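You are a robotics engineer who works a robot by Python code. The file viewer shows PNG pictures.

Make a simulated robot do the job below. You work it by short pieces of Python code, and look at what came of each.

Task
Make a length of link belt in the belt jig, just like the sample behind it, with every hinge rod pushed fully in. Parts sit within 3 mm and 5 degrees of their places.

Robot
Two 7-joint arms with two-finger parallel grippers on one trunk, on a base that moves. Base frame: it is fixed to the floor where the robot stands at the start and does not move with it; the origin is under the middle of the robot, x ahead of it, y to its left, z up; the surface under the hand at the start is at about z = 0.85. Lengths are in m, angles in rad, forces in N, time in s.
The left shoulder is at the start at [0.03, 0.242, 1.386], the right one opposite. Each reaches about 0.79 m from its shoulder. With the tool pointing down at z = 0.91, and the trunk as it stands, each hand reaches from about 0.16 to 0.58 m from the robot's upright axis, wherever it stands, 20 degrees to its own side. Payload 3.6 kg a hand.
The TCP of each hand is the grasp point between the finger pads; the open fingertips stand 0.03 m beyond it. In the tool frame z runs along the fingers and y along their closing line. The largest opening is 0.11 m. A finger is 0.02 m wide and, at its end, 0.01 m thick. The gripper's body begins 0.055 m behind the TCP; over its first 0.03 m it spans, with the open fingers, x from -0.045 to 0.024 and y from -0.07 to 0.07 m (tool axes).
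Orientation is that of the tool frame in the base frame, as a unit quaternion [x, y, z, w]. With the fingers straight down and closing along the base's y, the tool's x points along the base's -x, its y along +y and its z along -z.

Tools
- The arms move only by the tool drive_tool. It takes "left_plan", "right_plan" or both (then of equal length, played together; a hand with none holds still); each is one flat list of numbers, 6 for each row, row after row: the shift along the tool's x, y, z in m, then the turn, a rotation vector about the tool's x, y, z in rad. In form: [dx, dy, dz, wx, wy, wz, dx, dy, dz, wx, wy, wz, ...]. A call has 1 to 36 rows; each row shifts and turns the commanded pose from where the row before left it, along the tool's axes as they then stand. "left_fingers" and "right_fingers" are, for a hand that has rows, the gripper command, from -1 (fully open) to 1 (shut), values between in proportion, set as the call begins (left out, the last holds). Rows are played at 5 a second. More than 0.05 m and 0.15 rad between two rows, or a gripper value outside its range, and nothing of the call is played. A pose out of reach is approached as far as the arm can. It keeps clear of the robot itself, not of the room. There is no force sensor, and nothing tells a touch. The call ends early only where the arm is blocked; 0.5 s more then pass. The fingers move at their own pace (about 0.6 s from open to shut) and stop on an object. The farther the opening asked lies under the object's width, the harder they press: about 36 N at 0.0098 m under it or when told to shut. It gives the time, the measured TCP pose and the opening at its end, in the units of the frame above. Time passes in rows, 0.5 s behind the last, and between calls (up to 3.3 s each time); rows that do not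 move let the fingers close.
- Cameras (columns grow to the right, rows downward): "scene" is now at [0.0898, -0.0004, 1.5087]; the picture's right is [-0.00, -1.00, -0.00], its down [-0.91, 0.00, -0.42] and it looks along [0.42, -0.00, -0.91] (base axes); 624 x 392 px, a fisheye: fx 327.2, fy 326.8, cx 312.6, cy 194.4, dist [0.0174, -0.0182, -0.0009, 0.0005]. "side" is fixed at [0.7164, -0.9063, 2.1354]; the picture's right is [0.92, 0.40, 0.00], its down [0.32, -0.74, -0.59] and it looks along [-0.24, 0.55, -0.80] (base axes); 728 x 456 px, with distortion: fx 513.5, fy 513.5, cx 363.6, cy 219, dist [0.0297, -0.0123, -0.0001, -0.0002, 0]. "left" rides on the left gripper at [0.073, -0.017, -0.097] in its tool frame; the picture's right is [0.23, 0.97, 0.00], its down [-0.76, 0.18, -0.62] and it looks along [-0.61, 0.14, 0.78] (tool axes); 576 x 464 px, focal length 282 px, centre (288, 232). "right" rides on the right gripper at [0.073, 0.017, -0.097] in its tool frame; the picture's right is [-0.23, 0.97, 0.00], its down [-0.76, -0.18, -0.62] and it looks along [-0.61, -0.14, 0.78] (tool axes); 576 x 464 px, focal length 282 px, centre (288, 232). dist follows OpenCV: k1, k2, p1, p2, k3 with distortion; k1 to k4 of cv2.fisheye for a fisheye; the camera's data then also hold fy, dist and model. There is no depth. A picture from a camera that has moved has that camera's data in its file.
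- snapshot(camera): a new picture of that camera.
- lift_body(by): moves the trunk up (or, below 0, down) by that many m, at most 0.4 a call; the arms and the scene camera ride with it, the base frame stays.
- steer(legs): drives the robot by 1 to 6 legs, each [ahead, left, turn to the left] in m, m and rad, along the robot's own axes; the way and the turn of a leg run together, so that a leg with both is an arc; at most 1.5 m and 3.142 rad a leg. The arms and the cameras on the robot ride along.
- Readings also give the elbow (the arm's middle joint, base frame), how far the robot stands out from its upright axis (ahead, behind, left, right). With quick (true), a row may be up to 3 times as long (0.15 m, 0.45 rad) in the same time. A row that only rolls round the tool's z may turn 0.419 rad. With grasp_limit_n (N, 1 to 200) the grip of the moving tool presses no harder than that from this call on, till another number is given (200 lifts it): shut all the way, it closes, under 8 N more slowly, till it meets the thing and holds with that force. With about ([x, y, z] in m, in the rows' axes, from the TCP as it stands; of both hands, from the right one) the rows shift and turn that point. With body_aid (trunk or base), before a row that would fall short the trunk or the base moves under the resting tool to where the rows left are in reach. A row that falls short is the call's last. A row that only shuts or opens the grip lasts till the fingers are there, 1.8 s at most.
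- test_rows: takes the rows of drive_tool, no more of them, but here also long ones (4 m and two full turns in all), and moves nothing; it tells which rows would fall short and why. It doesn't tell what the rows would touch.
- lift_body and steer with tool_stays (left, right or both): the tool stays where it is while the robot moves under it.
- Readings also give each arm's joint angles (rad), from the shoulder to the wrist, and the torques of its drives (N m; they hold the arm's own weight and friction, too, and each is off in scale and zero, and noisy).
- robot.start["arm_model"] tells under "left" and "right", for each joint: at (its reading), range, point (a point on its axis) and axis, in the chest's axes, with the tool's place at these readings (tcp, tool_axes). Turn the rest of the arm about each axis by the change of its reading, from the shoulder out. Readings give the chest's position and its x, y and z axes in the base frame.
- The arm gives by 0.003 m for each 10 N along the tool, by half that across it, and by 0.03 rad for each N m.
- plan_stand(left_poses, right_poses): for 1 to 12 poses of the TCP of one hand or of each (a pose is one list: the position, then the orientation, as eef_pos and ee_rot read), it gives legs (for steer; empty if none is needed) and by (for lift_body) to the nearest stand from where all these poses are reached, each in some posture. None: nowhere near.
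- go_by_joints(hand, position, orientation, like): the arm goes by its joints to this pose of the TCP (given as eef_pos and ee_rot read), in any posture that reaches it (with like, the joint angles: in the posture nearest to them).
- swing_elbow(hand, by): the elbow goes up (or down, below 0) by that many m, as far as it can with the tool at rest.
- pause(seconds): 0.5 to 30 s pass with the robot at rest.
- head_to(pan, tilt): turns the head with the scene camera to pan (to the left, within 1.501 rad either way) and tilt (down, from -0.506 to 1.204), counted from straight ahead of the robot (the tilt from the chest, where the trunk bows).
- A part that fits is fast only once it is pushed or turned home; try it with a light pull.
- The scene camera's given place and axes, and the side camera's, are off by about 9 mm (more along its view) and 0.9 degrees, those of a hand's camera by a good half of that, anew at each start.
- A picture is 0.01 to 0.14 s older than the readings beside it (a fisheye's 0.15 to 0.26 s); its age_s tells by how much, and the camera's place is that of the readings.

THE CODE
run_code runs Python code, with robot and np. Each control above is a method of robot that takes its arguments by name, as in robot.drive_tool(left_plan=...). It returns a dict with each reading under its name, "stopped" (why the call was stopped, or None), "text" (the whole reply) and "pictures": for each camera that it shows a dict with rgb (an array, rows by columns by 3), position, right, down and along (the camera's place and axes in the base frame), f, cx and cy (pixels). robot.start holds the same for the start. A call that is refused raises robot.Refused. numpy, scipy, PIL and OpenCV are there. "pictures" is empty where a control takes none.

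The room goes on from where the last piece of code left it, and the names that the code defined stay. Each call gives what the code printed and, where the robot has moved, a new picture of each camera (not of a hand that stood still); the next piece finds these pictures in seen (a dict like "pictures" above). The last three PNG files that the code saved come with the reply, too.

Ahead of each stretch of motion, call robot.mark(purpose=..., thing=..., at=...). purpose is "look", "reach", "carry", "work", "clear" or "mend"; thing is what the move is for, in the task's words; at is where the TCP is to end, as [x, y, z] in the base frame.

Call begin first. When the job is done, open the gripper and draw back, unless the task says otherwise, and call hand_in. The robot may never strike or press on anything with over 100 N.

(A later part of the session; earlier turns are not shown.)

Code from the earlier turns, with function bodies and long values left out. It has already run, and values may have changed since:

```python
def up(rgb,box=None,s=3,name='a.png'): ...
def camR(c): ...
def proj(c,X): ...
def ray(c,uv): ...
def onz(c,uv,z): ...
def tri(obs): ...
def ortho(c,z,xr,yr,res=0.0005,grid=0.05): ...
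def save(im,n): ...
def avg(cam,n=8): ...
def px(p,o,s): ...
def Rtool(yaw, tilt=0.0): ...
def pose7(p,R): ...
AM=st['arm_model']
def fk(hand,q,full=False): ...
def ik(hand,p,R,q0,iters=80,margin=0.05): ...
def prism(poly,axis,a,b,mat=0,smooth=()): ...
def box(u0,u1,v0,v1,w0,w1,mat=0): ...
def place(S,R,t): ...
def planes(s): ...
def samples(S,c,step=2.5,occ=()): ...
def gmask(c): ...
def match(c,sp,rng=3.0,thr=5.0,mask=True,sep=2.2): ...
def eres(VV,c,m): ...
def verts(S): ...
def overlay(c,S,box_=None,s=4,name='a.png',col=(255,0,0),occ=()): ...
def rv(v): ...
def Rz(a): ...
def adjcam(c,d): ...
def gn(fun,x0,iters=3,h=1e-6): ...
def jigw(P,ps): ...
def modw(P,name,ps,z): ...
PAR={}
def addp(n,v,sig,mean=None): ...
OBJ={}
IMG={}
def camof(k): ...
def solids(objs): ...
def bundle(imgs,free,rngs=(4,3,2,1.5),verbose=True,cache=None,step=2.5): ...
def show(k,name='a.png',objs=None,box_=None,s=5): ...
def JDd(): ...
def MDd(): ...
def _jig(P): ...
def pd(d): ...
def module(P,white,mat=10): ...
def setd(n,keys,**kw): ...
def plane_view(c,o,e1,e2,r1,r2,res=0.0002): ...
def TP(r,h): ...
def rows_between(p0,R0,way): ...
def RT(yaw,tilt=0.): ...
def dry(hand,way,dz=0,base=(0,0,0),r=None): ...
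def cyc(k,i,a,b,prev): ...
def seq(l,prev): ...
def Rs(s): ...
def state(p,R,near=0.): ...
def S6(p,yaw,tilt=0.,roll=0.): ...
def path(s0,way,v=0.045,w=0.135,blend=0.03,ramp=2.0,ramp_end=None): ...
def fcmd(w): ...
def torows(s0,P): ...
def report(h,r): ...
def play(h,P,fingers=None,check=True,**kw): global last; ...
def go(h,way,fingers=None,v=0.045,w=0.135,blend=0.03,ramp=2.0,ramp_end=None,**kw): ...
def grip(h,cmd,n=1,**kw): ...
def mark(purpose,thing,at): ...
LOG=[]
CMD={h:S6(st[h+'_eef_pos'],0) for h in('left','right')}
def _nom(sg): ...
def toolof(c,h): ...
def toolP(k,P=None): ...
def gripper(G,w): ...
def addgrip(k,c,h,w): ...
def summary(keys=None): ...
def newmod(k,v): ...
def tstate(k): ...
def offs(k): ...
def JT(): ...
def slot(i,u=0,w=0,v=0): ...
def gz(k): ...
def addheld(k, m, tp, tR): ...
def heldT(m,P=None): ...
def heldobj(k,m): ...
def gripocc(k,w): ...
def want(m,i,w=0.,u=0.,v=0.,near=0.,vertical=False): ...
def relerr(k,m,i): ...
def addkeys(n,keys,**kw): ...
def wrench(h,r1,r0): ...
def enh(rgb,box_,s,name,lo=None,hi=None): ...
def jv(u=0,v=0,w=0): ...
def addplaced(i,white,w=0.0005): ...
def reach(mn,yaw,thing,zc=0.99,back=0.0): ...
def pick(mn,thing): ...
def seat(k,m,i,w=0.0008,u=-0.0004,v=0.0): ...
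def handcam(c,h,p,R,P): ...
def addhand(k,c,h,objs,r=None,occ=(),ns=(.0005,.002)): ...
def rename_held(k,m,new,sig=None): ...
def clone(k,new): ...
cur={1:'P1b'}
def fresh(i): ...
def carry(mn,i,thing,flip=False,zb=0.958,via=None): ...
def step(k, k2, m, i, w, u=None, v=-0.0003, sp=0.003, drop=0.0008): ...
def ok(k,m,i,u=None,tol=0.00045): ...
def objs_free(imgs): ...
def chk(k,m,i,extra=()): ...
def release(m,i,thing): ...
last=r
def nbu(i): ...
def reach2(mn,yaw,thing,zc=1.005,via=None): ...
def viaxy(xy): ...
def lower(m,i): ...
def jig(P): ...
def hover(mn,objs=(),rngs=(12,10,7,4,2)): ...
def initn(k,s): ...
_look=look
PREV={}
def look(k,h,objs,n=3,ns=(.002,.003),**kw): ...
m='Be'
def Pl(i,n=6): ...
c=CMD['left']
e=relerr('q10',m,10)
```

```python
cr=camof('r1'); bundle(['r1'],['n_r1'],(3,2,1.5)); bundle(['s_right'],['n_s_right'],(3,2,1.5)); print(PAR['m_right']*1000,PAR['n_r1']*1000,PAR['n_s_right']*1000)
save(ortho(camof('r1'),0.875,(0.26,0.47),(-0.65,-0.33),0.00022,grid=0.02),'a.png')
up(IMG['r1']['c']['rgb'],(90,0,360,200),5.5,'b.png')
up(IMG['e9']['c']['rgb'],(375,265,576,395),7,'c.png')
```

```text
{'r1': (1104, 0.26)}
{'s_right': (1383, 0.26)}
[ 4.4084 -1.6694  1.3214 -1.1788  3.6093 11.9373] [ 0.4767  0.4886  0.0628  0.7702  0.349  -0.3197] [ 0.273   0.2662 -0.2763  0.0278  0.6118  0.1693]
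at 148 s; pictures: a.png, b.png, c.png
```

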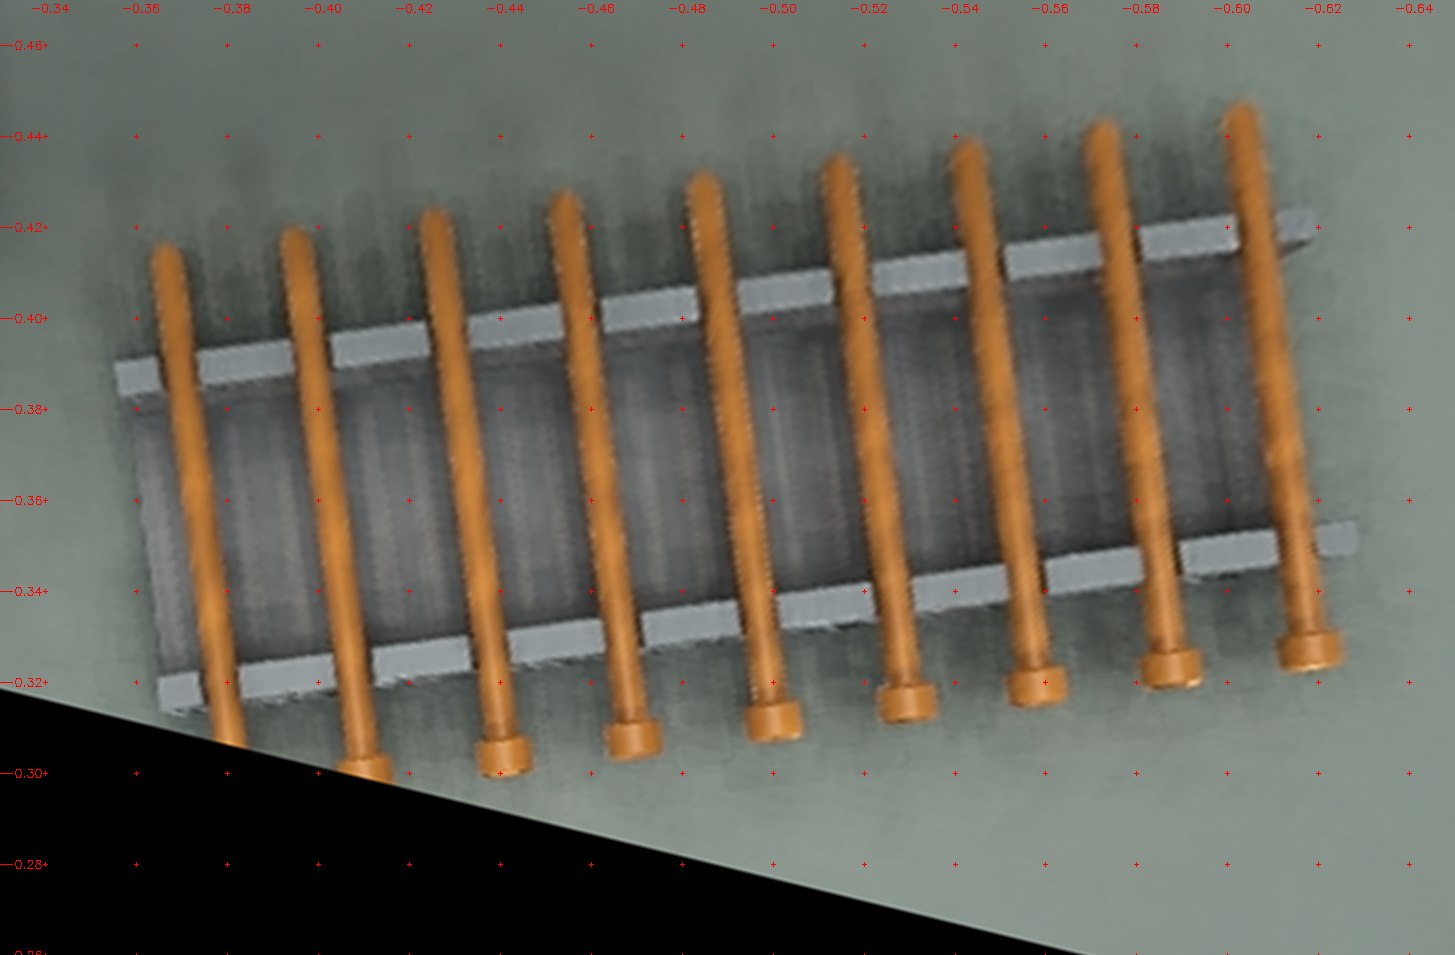

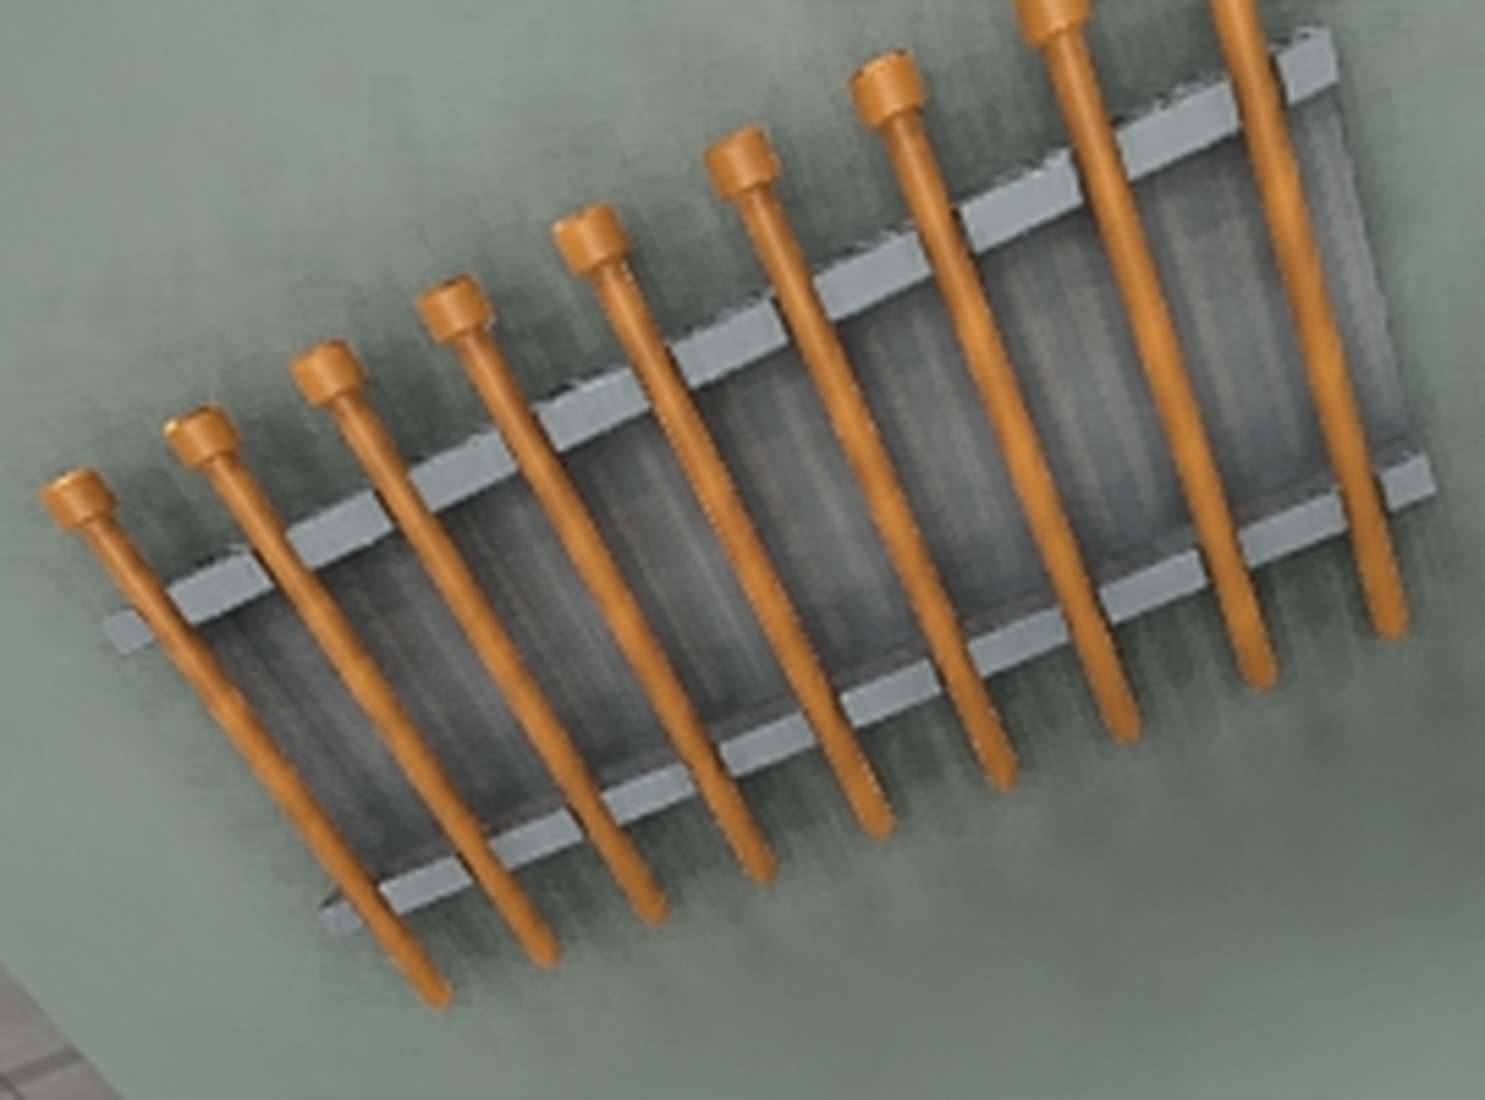

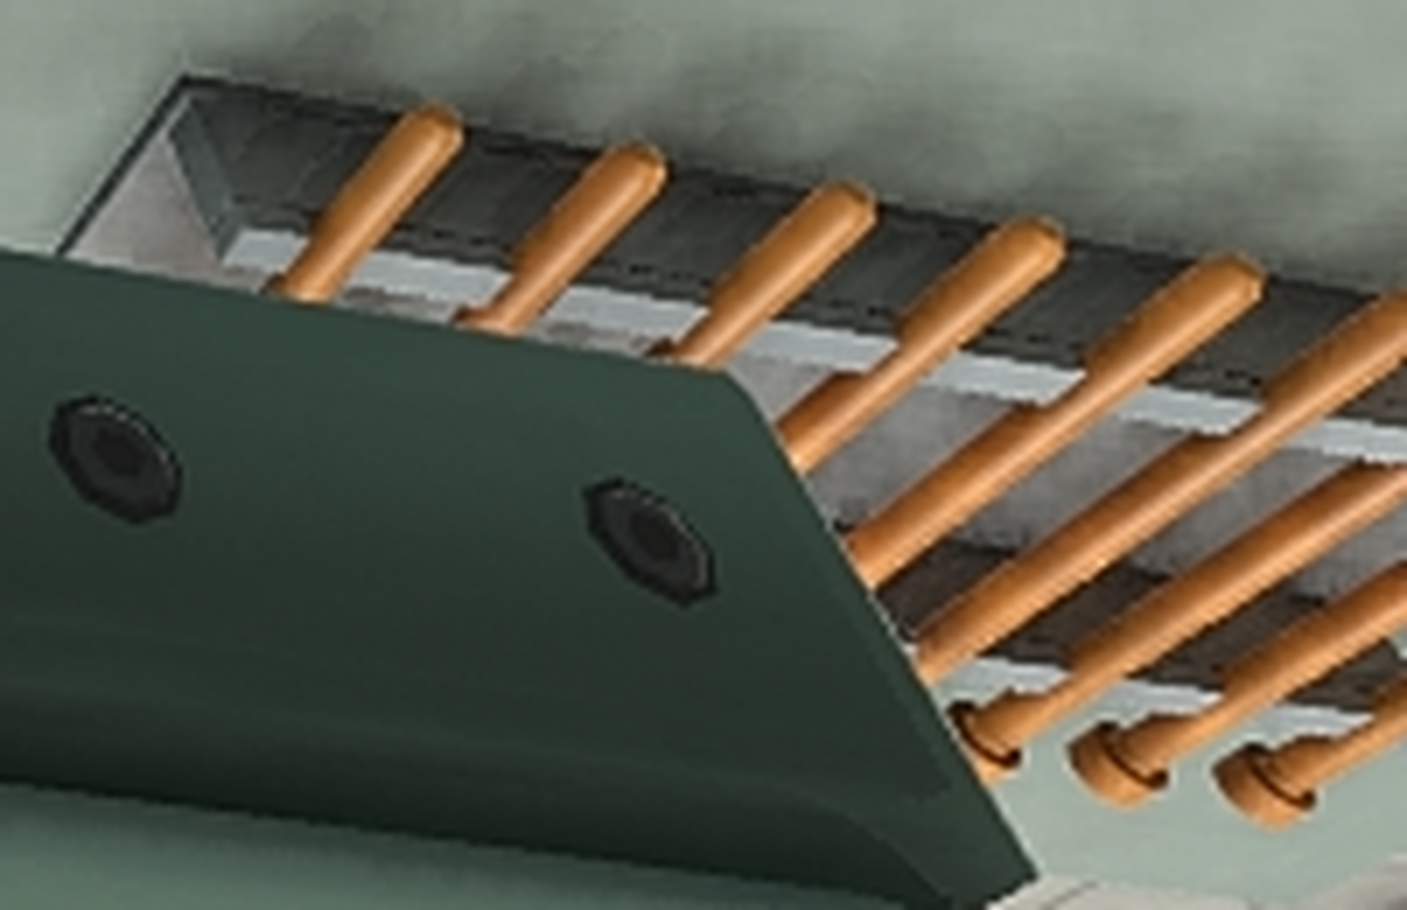

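```python
import inspect
names=['proj','ray','onz','tri','ortho','plane_view','avg','up','enh','save','addp','box','prism','place','rv','Rz','bundle','show','camof','look','toolP','tstate','offs','initn','Pl','fresh','clone','JDd','MDd','JT','slot','jv','summary','addgrip','S6','Rs','state','TP','path','go','play','grip','fcmd','mark','wrench','fk','ik','dry','RT','heldobj','heldT','addheld']
sc=avg('scene',6); sd=avg('side',6); cl=avg('left',4); cr=avg('right',4)
up(sc['rgb'],None,2,'a.png'); up(sd['rgb'],None,2,'b.png'); 
save(np.hstack([cl['rgb'],cr['rgb']]),'c.png')
print(last.keys()); print(last['text'])
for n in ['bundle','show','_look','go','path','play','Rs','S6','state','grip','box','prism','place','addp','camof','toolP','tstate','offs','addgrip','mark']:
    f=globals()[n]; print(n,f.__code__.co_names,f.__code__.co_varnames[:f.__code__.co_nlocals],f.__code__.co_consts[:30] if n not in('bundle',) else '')
```

```text
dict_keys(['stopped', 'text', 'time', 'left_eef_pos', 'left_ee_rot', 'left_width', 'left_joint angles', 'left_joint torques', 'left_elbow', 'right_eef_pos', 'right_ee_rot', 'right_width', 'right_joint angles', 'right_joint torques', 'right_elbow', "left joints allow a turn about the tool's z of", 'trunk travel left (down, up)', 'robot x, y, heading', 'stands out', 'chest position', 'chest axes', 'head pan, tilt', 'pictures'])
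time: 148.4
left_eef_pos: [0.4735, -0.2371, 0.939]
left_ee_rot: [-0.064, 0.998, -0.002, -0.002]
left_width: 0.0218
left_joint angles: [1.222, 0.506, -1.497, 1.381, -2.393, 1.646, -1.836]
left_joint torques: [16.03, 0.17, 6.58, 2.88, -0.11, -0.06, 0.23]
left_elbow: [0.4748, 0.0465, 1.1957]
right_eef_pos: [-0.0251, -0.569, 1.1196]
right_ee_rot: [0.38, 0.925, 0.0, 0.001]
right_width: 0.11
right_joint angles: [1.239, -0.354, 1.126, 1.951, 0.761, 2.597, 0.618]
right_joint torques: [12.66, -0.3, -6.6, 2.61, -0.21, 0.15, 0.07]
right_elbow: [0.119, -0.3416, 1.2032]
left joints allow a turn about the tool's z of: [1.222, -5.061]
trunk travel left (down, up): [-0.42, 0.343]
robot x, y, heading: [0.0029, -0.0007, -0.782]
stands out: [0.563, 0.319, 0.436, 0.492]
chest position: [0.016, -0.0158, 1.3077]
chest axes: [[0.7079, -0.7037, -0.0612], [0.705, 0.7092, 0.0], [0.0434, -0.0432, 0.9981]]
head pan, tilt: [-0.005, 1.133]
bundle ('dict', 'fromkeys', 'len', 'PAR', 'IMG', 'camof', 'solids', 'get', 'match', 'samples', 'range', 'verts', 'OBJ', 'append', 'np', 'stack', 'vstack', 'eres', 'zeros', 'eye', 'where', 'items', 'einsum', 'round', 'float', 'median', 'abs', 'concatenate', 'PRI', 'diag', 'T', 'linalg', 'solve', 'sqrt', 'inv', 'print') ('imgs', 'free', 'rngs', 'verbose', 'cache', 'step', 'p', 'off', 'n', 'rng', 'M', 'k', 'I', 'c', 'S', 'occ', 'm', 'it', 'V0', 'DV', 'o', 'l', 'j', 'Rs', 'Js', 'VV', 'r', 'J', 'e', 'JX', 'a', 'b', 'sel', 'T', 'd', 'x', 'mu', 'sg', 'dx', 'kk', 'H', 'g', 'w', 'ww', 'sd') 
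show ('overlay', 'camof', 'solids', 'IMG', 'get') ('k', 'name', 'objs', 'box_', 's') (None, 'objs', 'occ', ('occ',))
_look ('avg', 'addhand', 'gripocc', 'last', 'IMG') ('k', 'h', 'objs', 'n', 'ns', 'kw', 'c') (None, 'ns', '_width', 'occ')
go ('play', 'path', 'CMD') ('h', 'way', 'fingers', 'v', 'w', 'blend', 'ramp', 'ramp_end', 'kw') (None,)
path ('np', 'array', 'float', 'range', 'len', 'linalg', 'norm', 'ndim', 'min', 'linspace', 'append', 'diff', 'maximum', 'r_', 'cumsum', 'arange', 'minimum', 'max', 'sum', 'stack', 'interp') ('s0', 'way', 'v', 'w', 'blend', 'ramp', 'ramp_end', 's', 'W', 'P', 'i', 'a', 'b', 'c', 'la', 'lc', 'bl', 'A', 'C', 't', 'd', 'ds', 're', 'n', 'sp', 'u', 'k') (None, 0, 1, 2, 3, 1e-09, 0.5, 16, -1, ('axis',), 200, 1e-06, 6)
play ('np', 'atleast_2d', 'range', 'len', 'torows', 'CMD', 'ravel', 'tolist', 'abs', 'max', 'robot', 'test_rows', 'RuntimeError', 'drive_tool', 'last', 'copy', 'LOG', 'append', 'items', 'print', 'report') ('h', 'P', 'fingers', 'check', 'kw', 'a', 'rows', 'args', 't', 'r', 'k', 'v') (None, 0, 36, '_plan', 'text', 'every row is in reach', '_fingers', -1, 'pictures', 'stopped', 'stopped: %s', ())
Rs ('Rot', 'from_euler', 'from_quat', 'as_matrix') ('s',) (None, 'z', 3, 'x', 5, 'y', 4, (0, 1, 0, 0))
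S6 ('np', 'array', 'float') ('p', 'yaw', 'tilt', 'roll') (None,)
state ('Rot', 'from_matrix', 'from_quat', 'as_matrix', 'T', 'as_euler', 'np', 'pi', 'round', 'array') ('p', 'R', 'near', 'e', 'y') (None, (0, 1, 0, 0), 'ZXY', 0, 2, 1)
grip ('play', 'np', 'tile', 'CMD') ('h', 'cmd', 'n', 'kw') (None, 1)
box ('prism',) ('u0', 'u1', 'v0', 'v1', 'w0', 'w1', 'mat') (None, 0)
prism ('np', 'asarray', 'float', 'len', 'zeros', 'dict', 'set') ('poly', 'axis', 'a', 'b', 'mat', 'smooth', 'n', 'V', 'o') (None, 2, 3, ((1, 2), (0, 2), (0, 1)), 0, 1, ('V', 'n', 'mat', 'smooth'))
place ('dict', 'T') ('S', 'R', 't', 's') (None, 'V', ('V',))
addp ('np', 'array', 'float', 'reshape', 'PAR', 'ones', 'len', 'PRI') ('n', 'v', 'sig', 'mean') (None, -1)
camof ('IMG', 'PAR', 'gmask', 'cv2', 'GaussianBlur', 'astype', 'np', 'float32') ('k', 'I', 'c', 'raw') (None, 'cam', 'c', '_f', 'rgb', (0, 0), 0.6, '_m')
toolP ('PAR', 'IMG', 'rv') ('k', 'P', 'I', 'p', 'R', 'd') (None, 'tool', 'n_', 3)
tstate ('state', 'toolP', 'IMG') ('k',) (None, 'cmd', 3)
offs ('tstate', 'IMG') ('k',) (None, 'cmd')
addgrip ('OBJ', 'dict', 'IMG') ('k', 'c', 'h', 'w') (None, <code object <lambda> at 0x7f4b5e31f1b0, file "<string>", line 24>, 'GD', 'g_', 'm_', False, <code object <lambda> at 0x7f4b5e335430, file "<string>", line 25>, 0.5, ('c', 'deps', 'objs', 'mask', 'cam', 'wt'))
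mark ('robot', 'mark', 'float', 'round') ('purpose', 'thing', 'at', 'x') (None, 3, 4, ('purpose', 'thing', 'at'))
at 148 s; pictures: a.png, b.png, c.png
```

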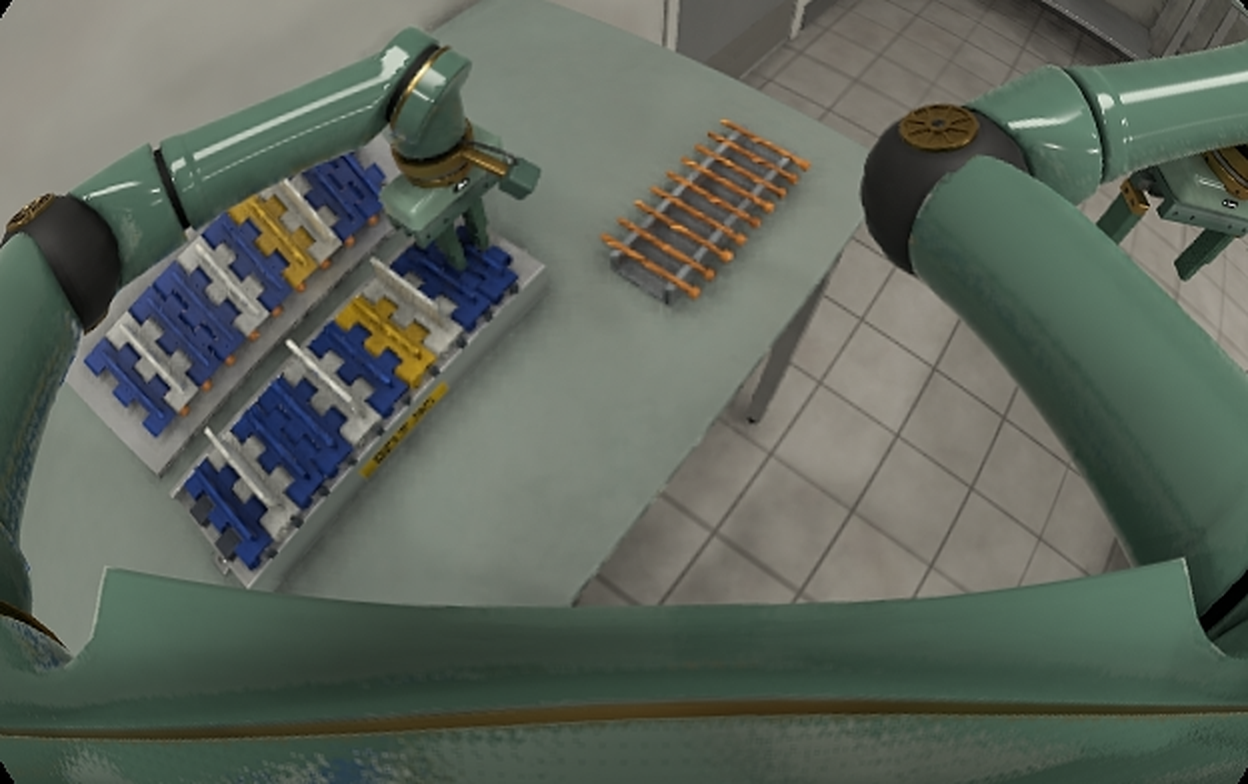

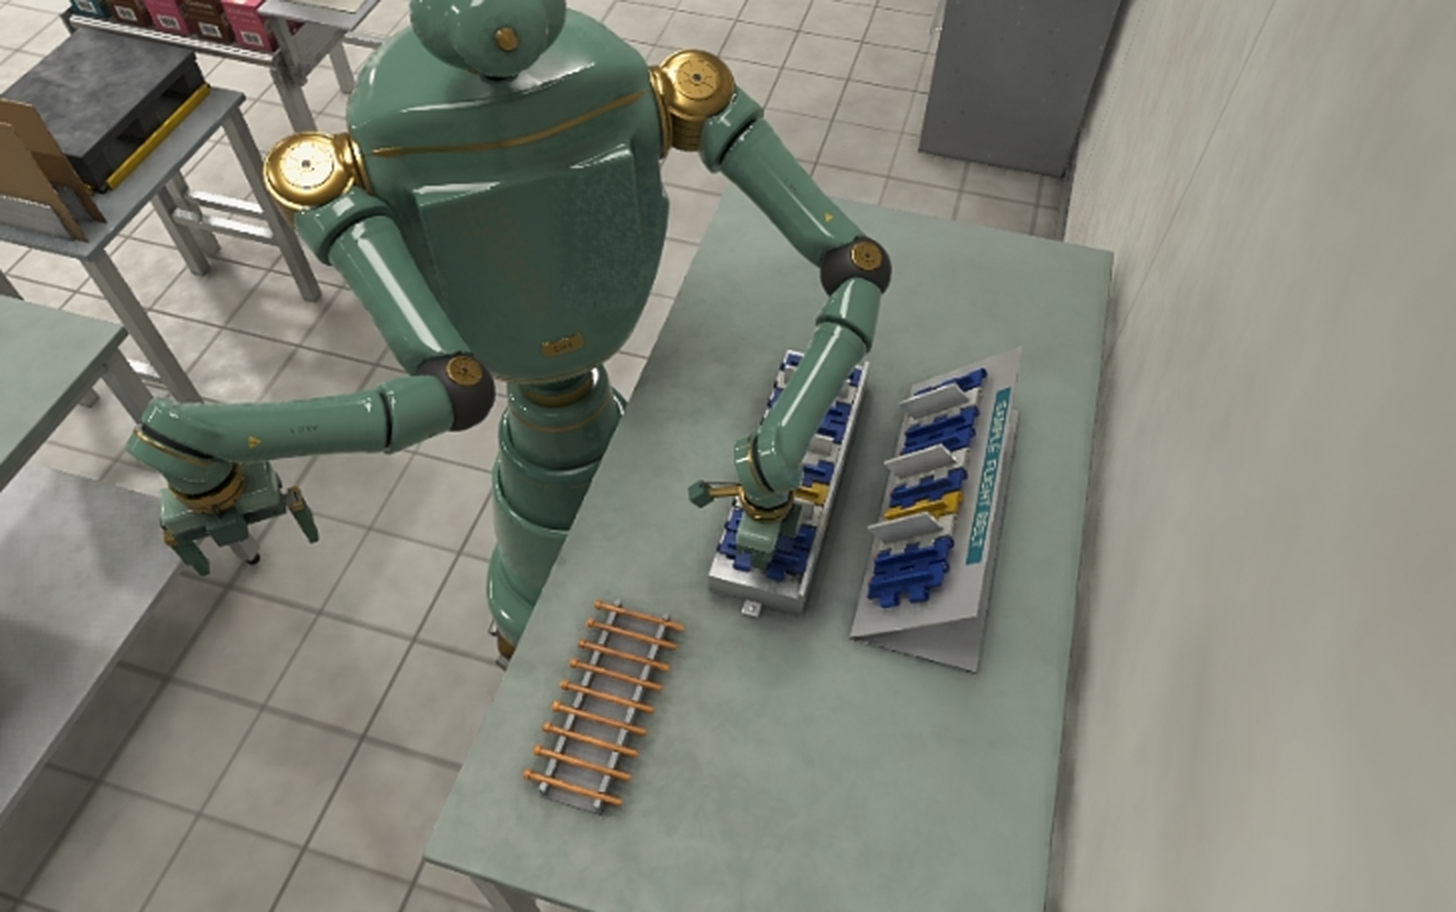

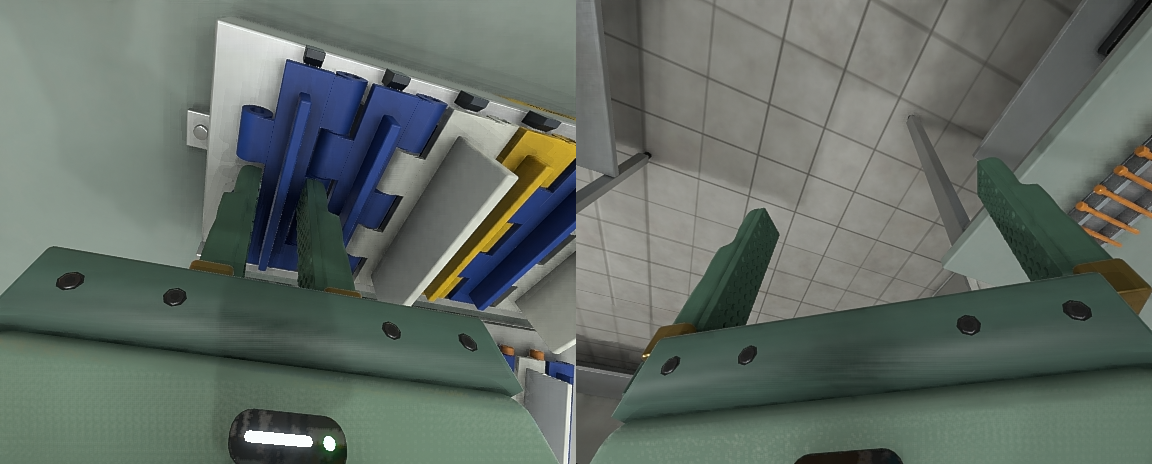

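```python
for h in ('left','right'): print(h,np.round(AM[h]['range'],2).tolist(),np.round(AM[h]['at'],2)); print(np.round(AM[h]['point'],3).tolist()); print(np.round(AM[h]['axis'],2).tolist())
print(JDd()); print(MDd()); print(PAR['GD']); print(PAR['m_right'],PAR['k_right'],PAR['m_left'],PAR['k_left'])
print(list(IMG.keys())); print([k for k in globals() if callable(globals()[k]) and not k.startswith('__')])
print(JT())
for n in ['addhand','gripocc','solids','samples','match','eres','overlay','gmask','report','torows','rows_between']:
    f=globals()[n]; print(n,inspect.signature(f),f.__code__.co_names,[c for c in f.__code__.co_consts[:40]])
```

```text
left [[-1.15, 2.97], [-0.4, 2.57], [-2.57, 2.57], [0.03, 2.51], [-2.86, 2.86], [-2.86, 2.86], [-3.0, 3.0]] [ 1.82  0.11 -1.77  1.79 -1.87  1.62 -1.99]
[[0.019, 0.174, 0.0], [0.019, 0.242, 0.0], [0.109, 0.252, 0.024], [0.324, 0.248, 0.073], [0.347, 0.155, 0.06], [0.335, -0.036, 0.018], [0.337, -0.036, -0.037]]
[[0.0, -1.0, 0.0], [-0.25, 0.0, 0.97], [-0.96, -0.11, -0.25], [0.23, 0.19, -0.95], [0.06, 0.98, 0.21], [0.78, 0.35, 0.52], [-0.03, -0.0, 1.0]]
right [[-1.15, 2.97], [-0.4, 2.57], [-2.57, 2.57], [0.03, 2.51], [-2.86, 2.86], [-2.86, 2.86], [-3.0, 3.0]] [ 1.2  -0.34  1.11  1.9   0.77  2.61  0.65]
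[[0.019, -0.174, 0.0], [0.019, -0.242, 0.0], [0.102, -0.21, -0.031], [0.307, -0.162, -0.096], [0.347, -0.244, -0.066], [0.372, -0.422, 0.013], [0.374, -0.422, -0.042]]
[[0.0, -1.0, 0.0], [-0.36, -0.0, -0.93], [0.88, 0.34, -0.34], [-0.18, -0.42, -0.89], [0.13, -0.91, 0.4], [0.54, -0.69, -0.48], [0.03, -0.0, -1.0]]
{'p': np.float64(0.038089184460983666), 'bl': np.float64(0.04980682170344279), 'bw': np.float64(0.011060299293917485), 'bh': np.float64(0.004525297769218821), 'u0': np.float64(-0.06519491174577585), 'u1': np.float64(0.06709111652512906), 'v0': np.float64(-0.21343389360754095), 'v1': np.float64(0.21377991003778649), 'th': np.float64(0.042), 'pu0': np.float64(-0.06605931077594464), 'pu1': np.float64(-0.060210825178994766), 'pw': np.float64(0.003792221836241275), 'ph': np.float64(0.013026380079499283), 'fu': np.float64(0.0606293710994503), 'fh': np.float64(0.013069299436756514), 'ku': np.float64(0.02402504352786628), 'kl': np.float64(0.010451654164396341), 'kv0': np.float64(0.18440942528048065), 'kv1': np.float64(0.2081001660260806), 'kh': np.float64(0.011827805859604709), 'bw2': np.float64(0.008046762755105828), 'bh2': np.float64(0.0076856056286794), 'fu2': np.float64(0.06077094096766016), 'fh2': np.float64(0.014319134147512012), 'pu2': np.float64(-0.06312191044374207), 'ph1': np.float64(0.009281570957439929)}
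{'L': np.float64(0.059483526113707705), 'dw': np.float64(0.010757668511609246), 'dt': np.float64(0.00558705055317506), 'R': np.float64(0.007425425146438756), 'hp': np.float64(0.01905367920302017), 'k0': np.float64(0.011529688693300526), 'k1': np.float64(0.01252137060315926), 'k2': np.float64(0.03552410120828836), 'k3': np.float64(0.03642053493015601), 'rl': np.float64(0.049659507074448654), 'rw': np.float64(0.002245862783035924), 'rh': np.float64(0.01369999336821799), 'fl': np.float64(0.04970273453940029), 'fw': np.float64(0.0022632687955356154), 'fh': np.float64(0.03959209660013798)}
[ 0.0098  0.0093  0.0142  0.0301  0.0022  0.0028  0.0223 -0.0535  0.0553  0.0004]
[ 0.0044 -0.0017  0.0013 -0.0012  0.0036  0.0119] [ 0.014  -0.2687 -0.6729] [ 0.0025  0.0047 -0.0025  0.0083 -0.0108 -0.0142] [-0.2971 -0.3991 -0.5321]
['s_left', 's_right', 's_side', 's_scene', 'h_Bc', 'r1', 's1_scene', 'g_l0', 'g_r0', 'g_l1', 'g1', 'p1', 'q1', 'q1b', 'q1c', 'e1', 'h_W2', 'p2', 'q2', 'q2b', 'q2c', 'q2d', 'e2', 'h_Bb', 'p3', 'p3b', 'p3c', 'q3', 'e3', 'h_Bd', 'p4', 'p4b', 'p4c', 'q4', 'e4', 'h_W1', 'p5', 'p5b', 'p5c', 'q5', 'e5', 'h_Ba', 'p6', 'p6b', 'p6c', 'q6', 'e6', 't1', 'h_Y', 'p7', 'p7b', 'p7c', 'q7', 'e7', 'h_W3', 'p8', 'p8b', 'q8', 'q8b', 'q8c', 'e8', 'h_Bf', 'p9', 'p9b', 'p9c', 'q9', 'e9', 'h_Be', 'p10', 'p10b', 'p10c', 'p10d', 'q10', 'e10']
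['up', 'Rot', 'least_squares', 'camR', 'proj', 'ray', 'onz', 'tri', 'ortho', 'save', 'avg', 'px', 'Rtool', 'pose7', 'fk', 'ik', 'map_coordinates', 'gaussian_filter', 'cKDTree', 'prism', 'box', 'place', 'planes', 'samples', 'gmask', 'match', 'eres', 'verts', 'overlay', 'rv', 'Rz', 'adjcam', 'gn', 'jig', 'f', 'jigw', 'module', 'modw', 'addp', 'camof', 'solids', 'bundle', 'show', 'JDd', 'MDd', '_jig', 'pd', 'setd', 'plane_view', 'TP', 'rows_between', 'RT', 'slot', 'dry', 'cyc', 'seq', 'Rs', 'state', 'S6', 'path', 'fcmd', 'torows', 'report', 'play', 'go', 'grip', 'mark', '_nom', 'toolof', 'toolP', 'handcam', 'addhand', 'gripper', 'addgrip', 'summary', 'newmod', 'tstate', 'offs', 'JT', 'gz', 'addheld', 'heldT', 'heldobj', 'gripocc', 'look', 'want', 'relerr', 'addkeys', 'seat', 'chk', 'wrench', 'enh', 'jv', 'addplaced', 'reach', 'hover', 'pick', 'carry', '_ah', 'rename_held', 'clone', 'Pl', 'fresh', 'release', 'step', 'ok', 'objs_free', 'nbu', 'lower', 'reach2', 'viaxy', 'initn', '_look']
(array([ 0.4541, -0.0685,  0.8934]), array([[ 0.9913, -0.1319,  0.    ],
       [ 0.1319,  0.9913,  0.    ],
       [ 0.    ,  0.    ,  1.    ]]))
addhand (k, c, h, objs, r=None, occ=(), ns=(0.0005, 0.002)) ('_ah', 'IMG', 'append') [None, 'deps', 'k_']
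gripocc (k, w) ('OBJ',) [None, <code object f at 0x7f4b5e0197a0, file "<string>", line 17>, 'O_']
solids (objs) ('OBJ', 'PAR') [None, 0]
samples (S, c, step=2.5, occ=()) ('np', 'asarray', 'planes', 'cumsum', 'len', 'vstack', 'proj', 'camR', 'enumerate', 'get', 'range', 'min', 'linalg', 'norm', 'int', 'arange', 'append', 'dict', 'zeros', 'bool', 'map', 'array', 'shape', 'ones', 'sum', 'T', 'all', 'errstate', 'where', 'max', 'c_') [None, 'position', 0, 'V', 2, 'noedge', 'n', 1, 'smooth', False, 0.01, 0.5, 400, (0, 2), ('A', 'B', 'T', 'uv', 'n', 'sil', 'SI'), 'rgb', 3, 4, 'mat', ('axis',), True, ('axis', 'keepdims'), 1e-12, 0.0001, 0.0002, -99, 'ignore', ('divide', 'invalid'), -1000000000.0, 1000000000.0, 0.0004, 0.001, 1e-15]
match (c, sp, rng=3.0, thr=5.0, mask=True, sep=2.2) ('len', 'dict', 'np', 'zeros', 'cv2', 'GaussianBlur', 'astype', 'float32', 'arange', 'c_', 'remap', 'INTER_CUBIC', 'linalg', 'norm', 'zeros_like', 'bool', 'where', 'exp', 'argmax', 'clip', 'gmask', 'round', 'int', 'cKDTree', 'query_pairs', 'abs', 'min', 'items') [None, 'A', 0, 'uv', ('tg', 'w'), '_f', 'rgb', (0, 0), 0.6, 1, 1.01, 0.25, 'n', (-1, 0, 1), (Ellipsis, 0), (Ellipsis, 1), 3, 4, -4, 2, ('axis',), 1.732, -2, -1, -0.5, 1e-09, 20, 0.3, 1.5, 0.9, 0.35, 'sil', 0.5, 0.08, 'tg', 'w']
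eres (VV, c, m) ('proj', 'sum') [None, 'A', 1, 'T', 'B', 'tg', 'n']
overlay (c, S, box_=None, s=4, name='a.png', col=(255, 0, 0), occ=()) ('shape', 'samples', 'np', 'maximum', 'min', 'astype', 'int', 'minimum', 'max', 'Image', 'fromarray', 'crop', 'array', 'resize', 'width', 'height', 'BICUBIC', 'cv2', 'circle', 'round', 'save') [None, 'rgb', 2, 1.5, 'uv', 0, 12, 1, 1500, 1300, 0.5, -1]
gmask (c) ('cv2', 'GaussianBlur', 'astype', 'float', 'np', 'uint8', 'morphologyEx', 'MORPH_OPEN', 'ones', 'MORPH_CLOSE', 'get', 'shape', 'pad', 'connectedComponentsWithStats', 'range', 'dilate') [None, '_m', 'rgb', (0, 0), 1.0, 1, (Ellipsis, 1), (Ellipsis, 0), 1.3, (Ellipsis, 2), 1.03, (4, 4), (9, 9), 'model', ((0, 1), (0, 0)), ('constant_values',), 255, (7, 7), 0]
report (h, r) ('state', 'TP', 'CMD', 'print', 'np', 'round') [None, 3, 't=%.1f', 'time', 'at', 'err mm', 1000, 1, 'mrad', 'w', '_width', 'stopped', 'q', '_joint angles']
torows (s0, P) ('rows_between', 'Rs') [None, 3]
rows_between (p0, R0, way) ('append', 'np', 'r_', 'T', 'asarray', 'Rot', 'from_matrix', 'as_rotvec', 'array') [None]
at 148 s; pictures: none, as the robot has not moved
```

```python
for k in ['s_right','r1','s_side','s_scene','s1_scene']:
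    c=camof(k); print(k,np.round(c['position'],3),np.round(proj(c,np.array([[0.296,-0.381,0.875],[0.416,-0.367,0.875],[0.327,-0.618,0.875],[0.447,-0.603,0.875]]))).tolist(),IMG[k]['deps'],IMG[k]['objs'],list(IMG[k].keys()))
up(camof('s_right')['rgb'],None,2.5,'a.png'); up(camof('r1')['rgb'],None,2.5,'b.png')
```

```text
s_right [ 0.307 -0.406  1.295] [[307.0, -10.0], [334.0, 98.0], [136.0, 76.0], [187.0, 157.0]] ['n_s_right', 'm_right', 'k_right'] ['jig'] ['c', 'h', 'tool', 'deps', 'objs', 'occ', 'mask', 'cmd', 'r', 'cam', 'm', 'rms']
r1 [ 0.307 -0.406  1.214] [[311.0, -14.0], [343.0, 115.0], [104.0, 90.0], [170.0, 182.0]] ['n_r1', 'm_right', 'k_right'] ['jig'] ['c', 'h', 'tool', 'deps', 'objs', 'occ', 'mask', 'cmd', 'r', 'cam', 'm', 'rms']
s_side [ 0.717 -0.907  2.136] [[300.0, 302.0], [342.0, 314.0], [265.0, 386.0], [311.0, 400.0]] ['c0_side'] ['jig', 'Bc', 'Bd', 'W3', 'Be', 'Bf'] ['c', 'cam', 'deps', 'objs', 'mask', 'm', 'rms', 'wt']
s_scene [0.092 0.004 1.511] [[486.0, 232.0], [471.0, 184.0], [558.0, 217.0], [542.0, 175.0]] ['c0_scene'] ['jig', 'W1', 'Ba', 'Y', 'Bb', 'W2', 'Bc', 'Bd', 'W3', 'Be', 'Bf'] ['c', 'cam', 'deps', 'objs', 'mask', 'm', 'rms', 'wt']
s1_scene [0.108 0.005 1.428] [[506.0, 227.0], [488.0, 174.0], [579.0, 210.0], [561.0, 165.0]] ['c0_scene', 'c1_scene'] ['jig', 'W1', 'Ba', 'Y', 'Bb', 'W2', 'Bd', 'W3', 'Be', 'Bf', 'Bc2'] ['c', 'cam', 'deps', 'objs', 'mask', 'm', 'rms', 'wt']
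at 148 s; pictures: a.png, b.png
```

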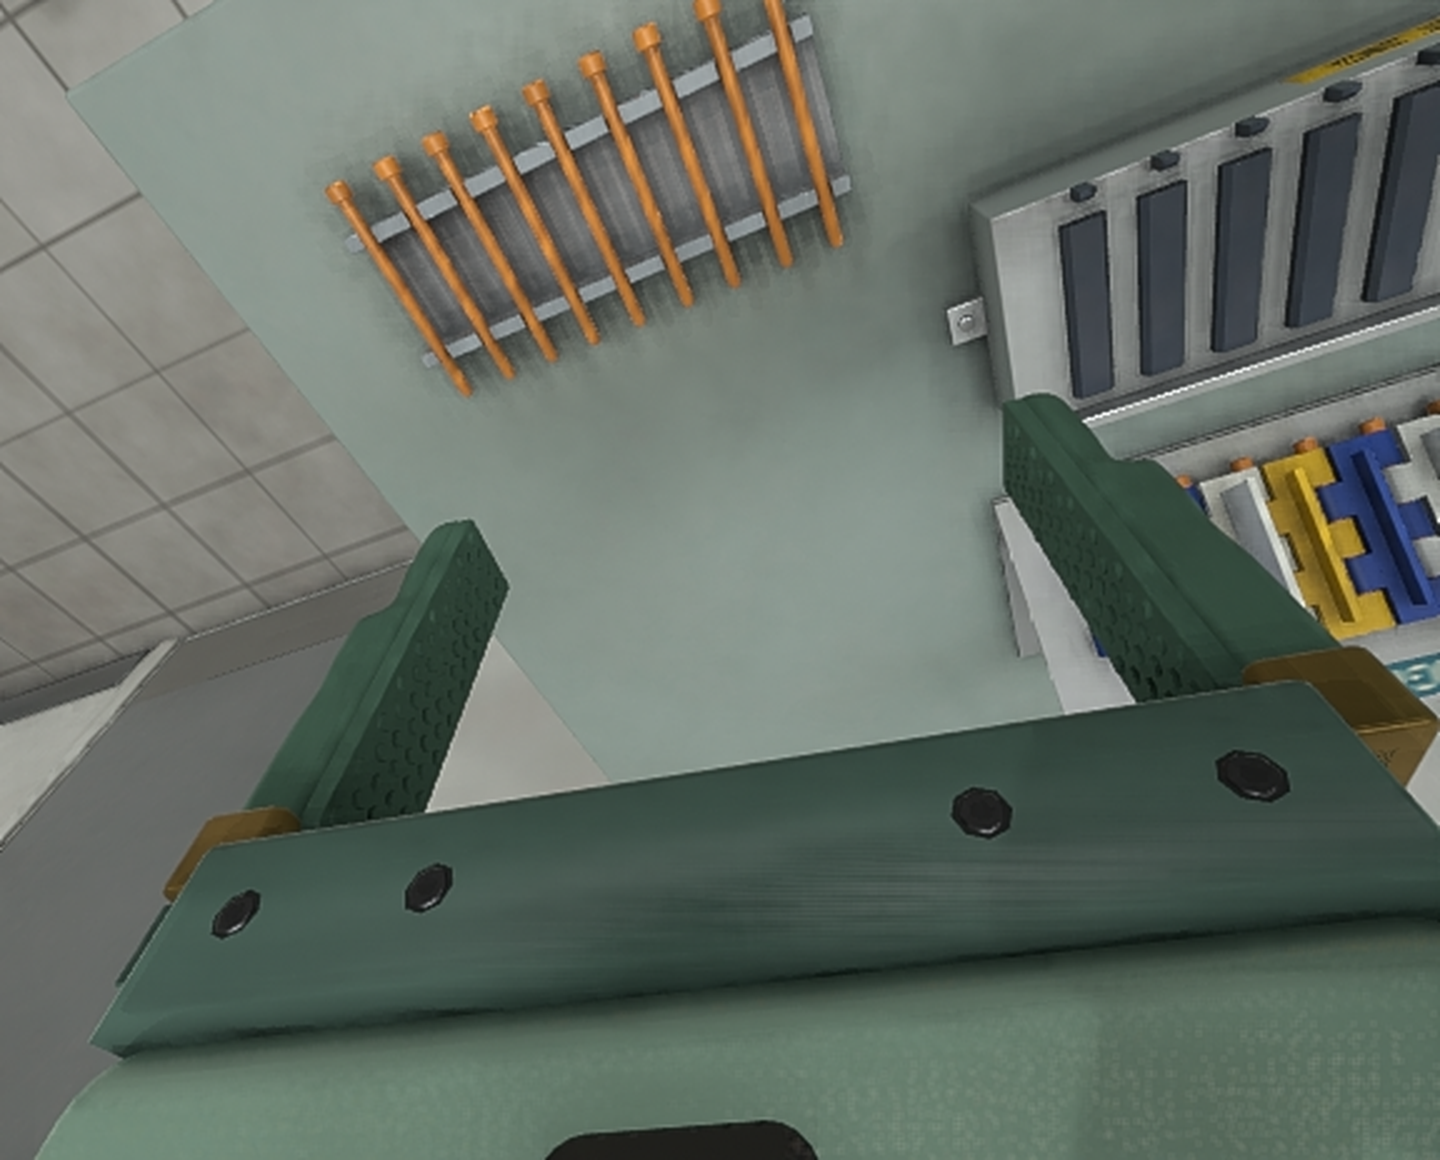

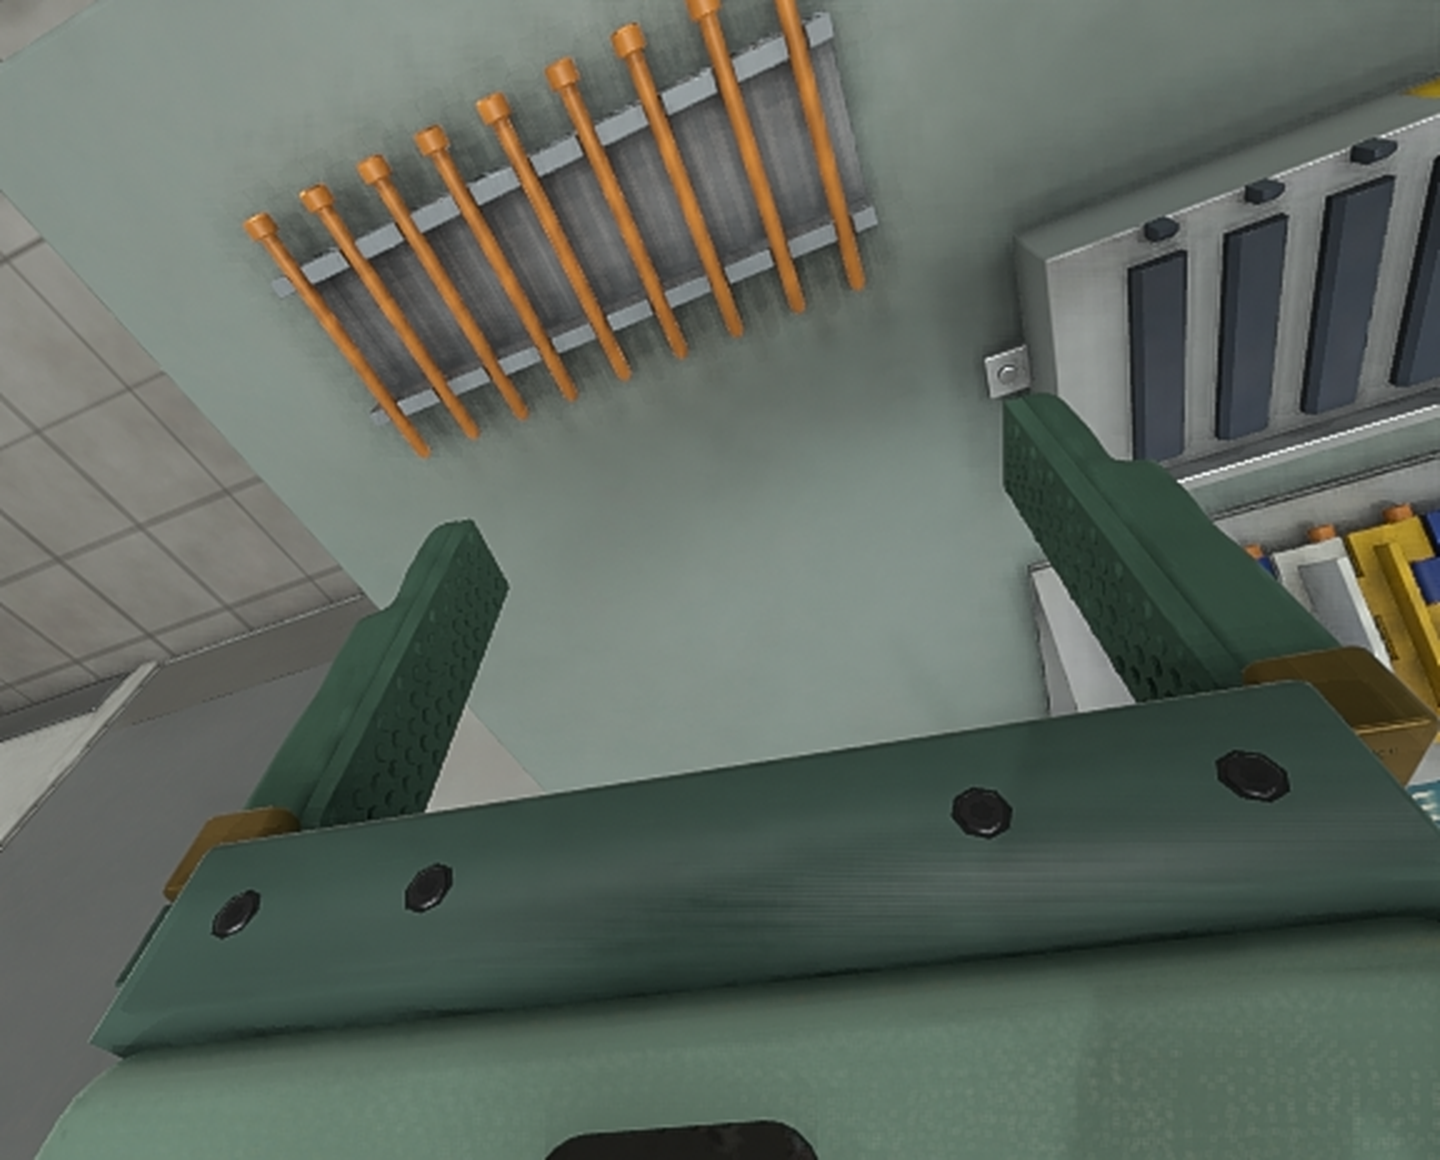

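```python
RK=['rs','L','rh','hl','tl','rt','sp','a0','a1','b0','b1','wt','sw','ve','wb']
addp('RD',[.0031,.117,.0055,.007,.004,.0018,.030,.015,.022,.085,.092,.001,.0036,.131,-.022],[.0005,.003,.001,.001,.001,.0005,.001,.003,.003,.003,.003,.003,.0005,.003,.003])
def RDd(P=None): return dict(zip(RK,(P or PAR)['RD']))
NS=16; CIR=np.c_[np.cos(np.arange(NS)*2*np.pi/NS),np.sin(np.arange(NS)*2*np.pi/NS)]*1.0128
def cyl(r0,r1,a,b,mat):
    s=prism(CIR*r0,0,a,b,mat,range(NS)); s['V'][NS:,1:]*=r1/r0; return s
def rodS(d):
    return [cyl(d['rh'],d['rh'],-d['hl'],0,7),cyl(d['rs'],d['rs'],0,d['L']-d['tl'],7),cyl(d['rs'],d['rt'],d['L']-d['tl'],d['L'],7)]
addp('rack',[0.315,-0.4995,0.875,0.13],[.01,.01,.01,.05])
def KT(P=None): p=(P or PAR)['rack']; return p[:3].copy(),Rz(p[3])
def rackw(P):
    d=RDd(P); S=[]; e=[-d['ve']]
    for j in range(9): e+=[(j-4)*d['sp']-d['sw'],(j-4)*d['sp']+d['sw']]
    e+=[d['ve']]
    for a,b in (('a0','a1'),('b0','b1')):
        for j in range(10): S.append(box(d[a],d[b],e[2*j],e[2*j+1],-d['rs'],d['wt'],8))
        S.append(box(d[a],d[b],-d['ve'],d['ve'],d['wb'],-d['rs'],8))
    t,R=KT(P); return place(S,R,t)
OBJ['rack']=(rackw,['rack','RD'])
def rodT(j,P=None,k=None):
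    P=P or PAR; d=RDd(P); t,R=KT(P); q=P[k or 'R%d'%j]
    return t+R@(np.array([0,(5-j)*d['sp'],0])+q[:3]),R@rv([0,q[4],q[3]])
for j in range(1,10):
    addp('R%d'%j,np.zeros(5),[.001,.0002,.00005,.002,.0005])
    OBJ['R%d'%j]=((lambda P,j=j: place(rodS(RDd(P)),*rodT(j,P)[::-1])),['R%d'%j,'rack','RD'])
print(rodS(RDd())[2]['V'][[0,1,NS,NS+1]], type(rv([0,0,.1])))
RALL=['rack']+['R%d'%j for j in range(1,10)]
for k in ['s_right','r1','s_side','s_scene','s1_scene']: IMG[k]['objs']=[o for o in IMG[k]['objs'] if o not in RALL]+RALL
show('r1','a.png',RALL,(80,0,370,200),5); show('s_side','b.png',RALL,(250,290,355,415),10)
```

```text
[[0.113  0.0031 0.    ]
 [0.113  0.0029 0.0012]
 [0.117  0.0018 0.    ]
 [0.117  0.0017 0.0007]] <class 'numpy.ndarray'>
at 148 s; pictures: a.png, b.png
```

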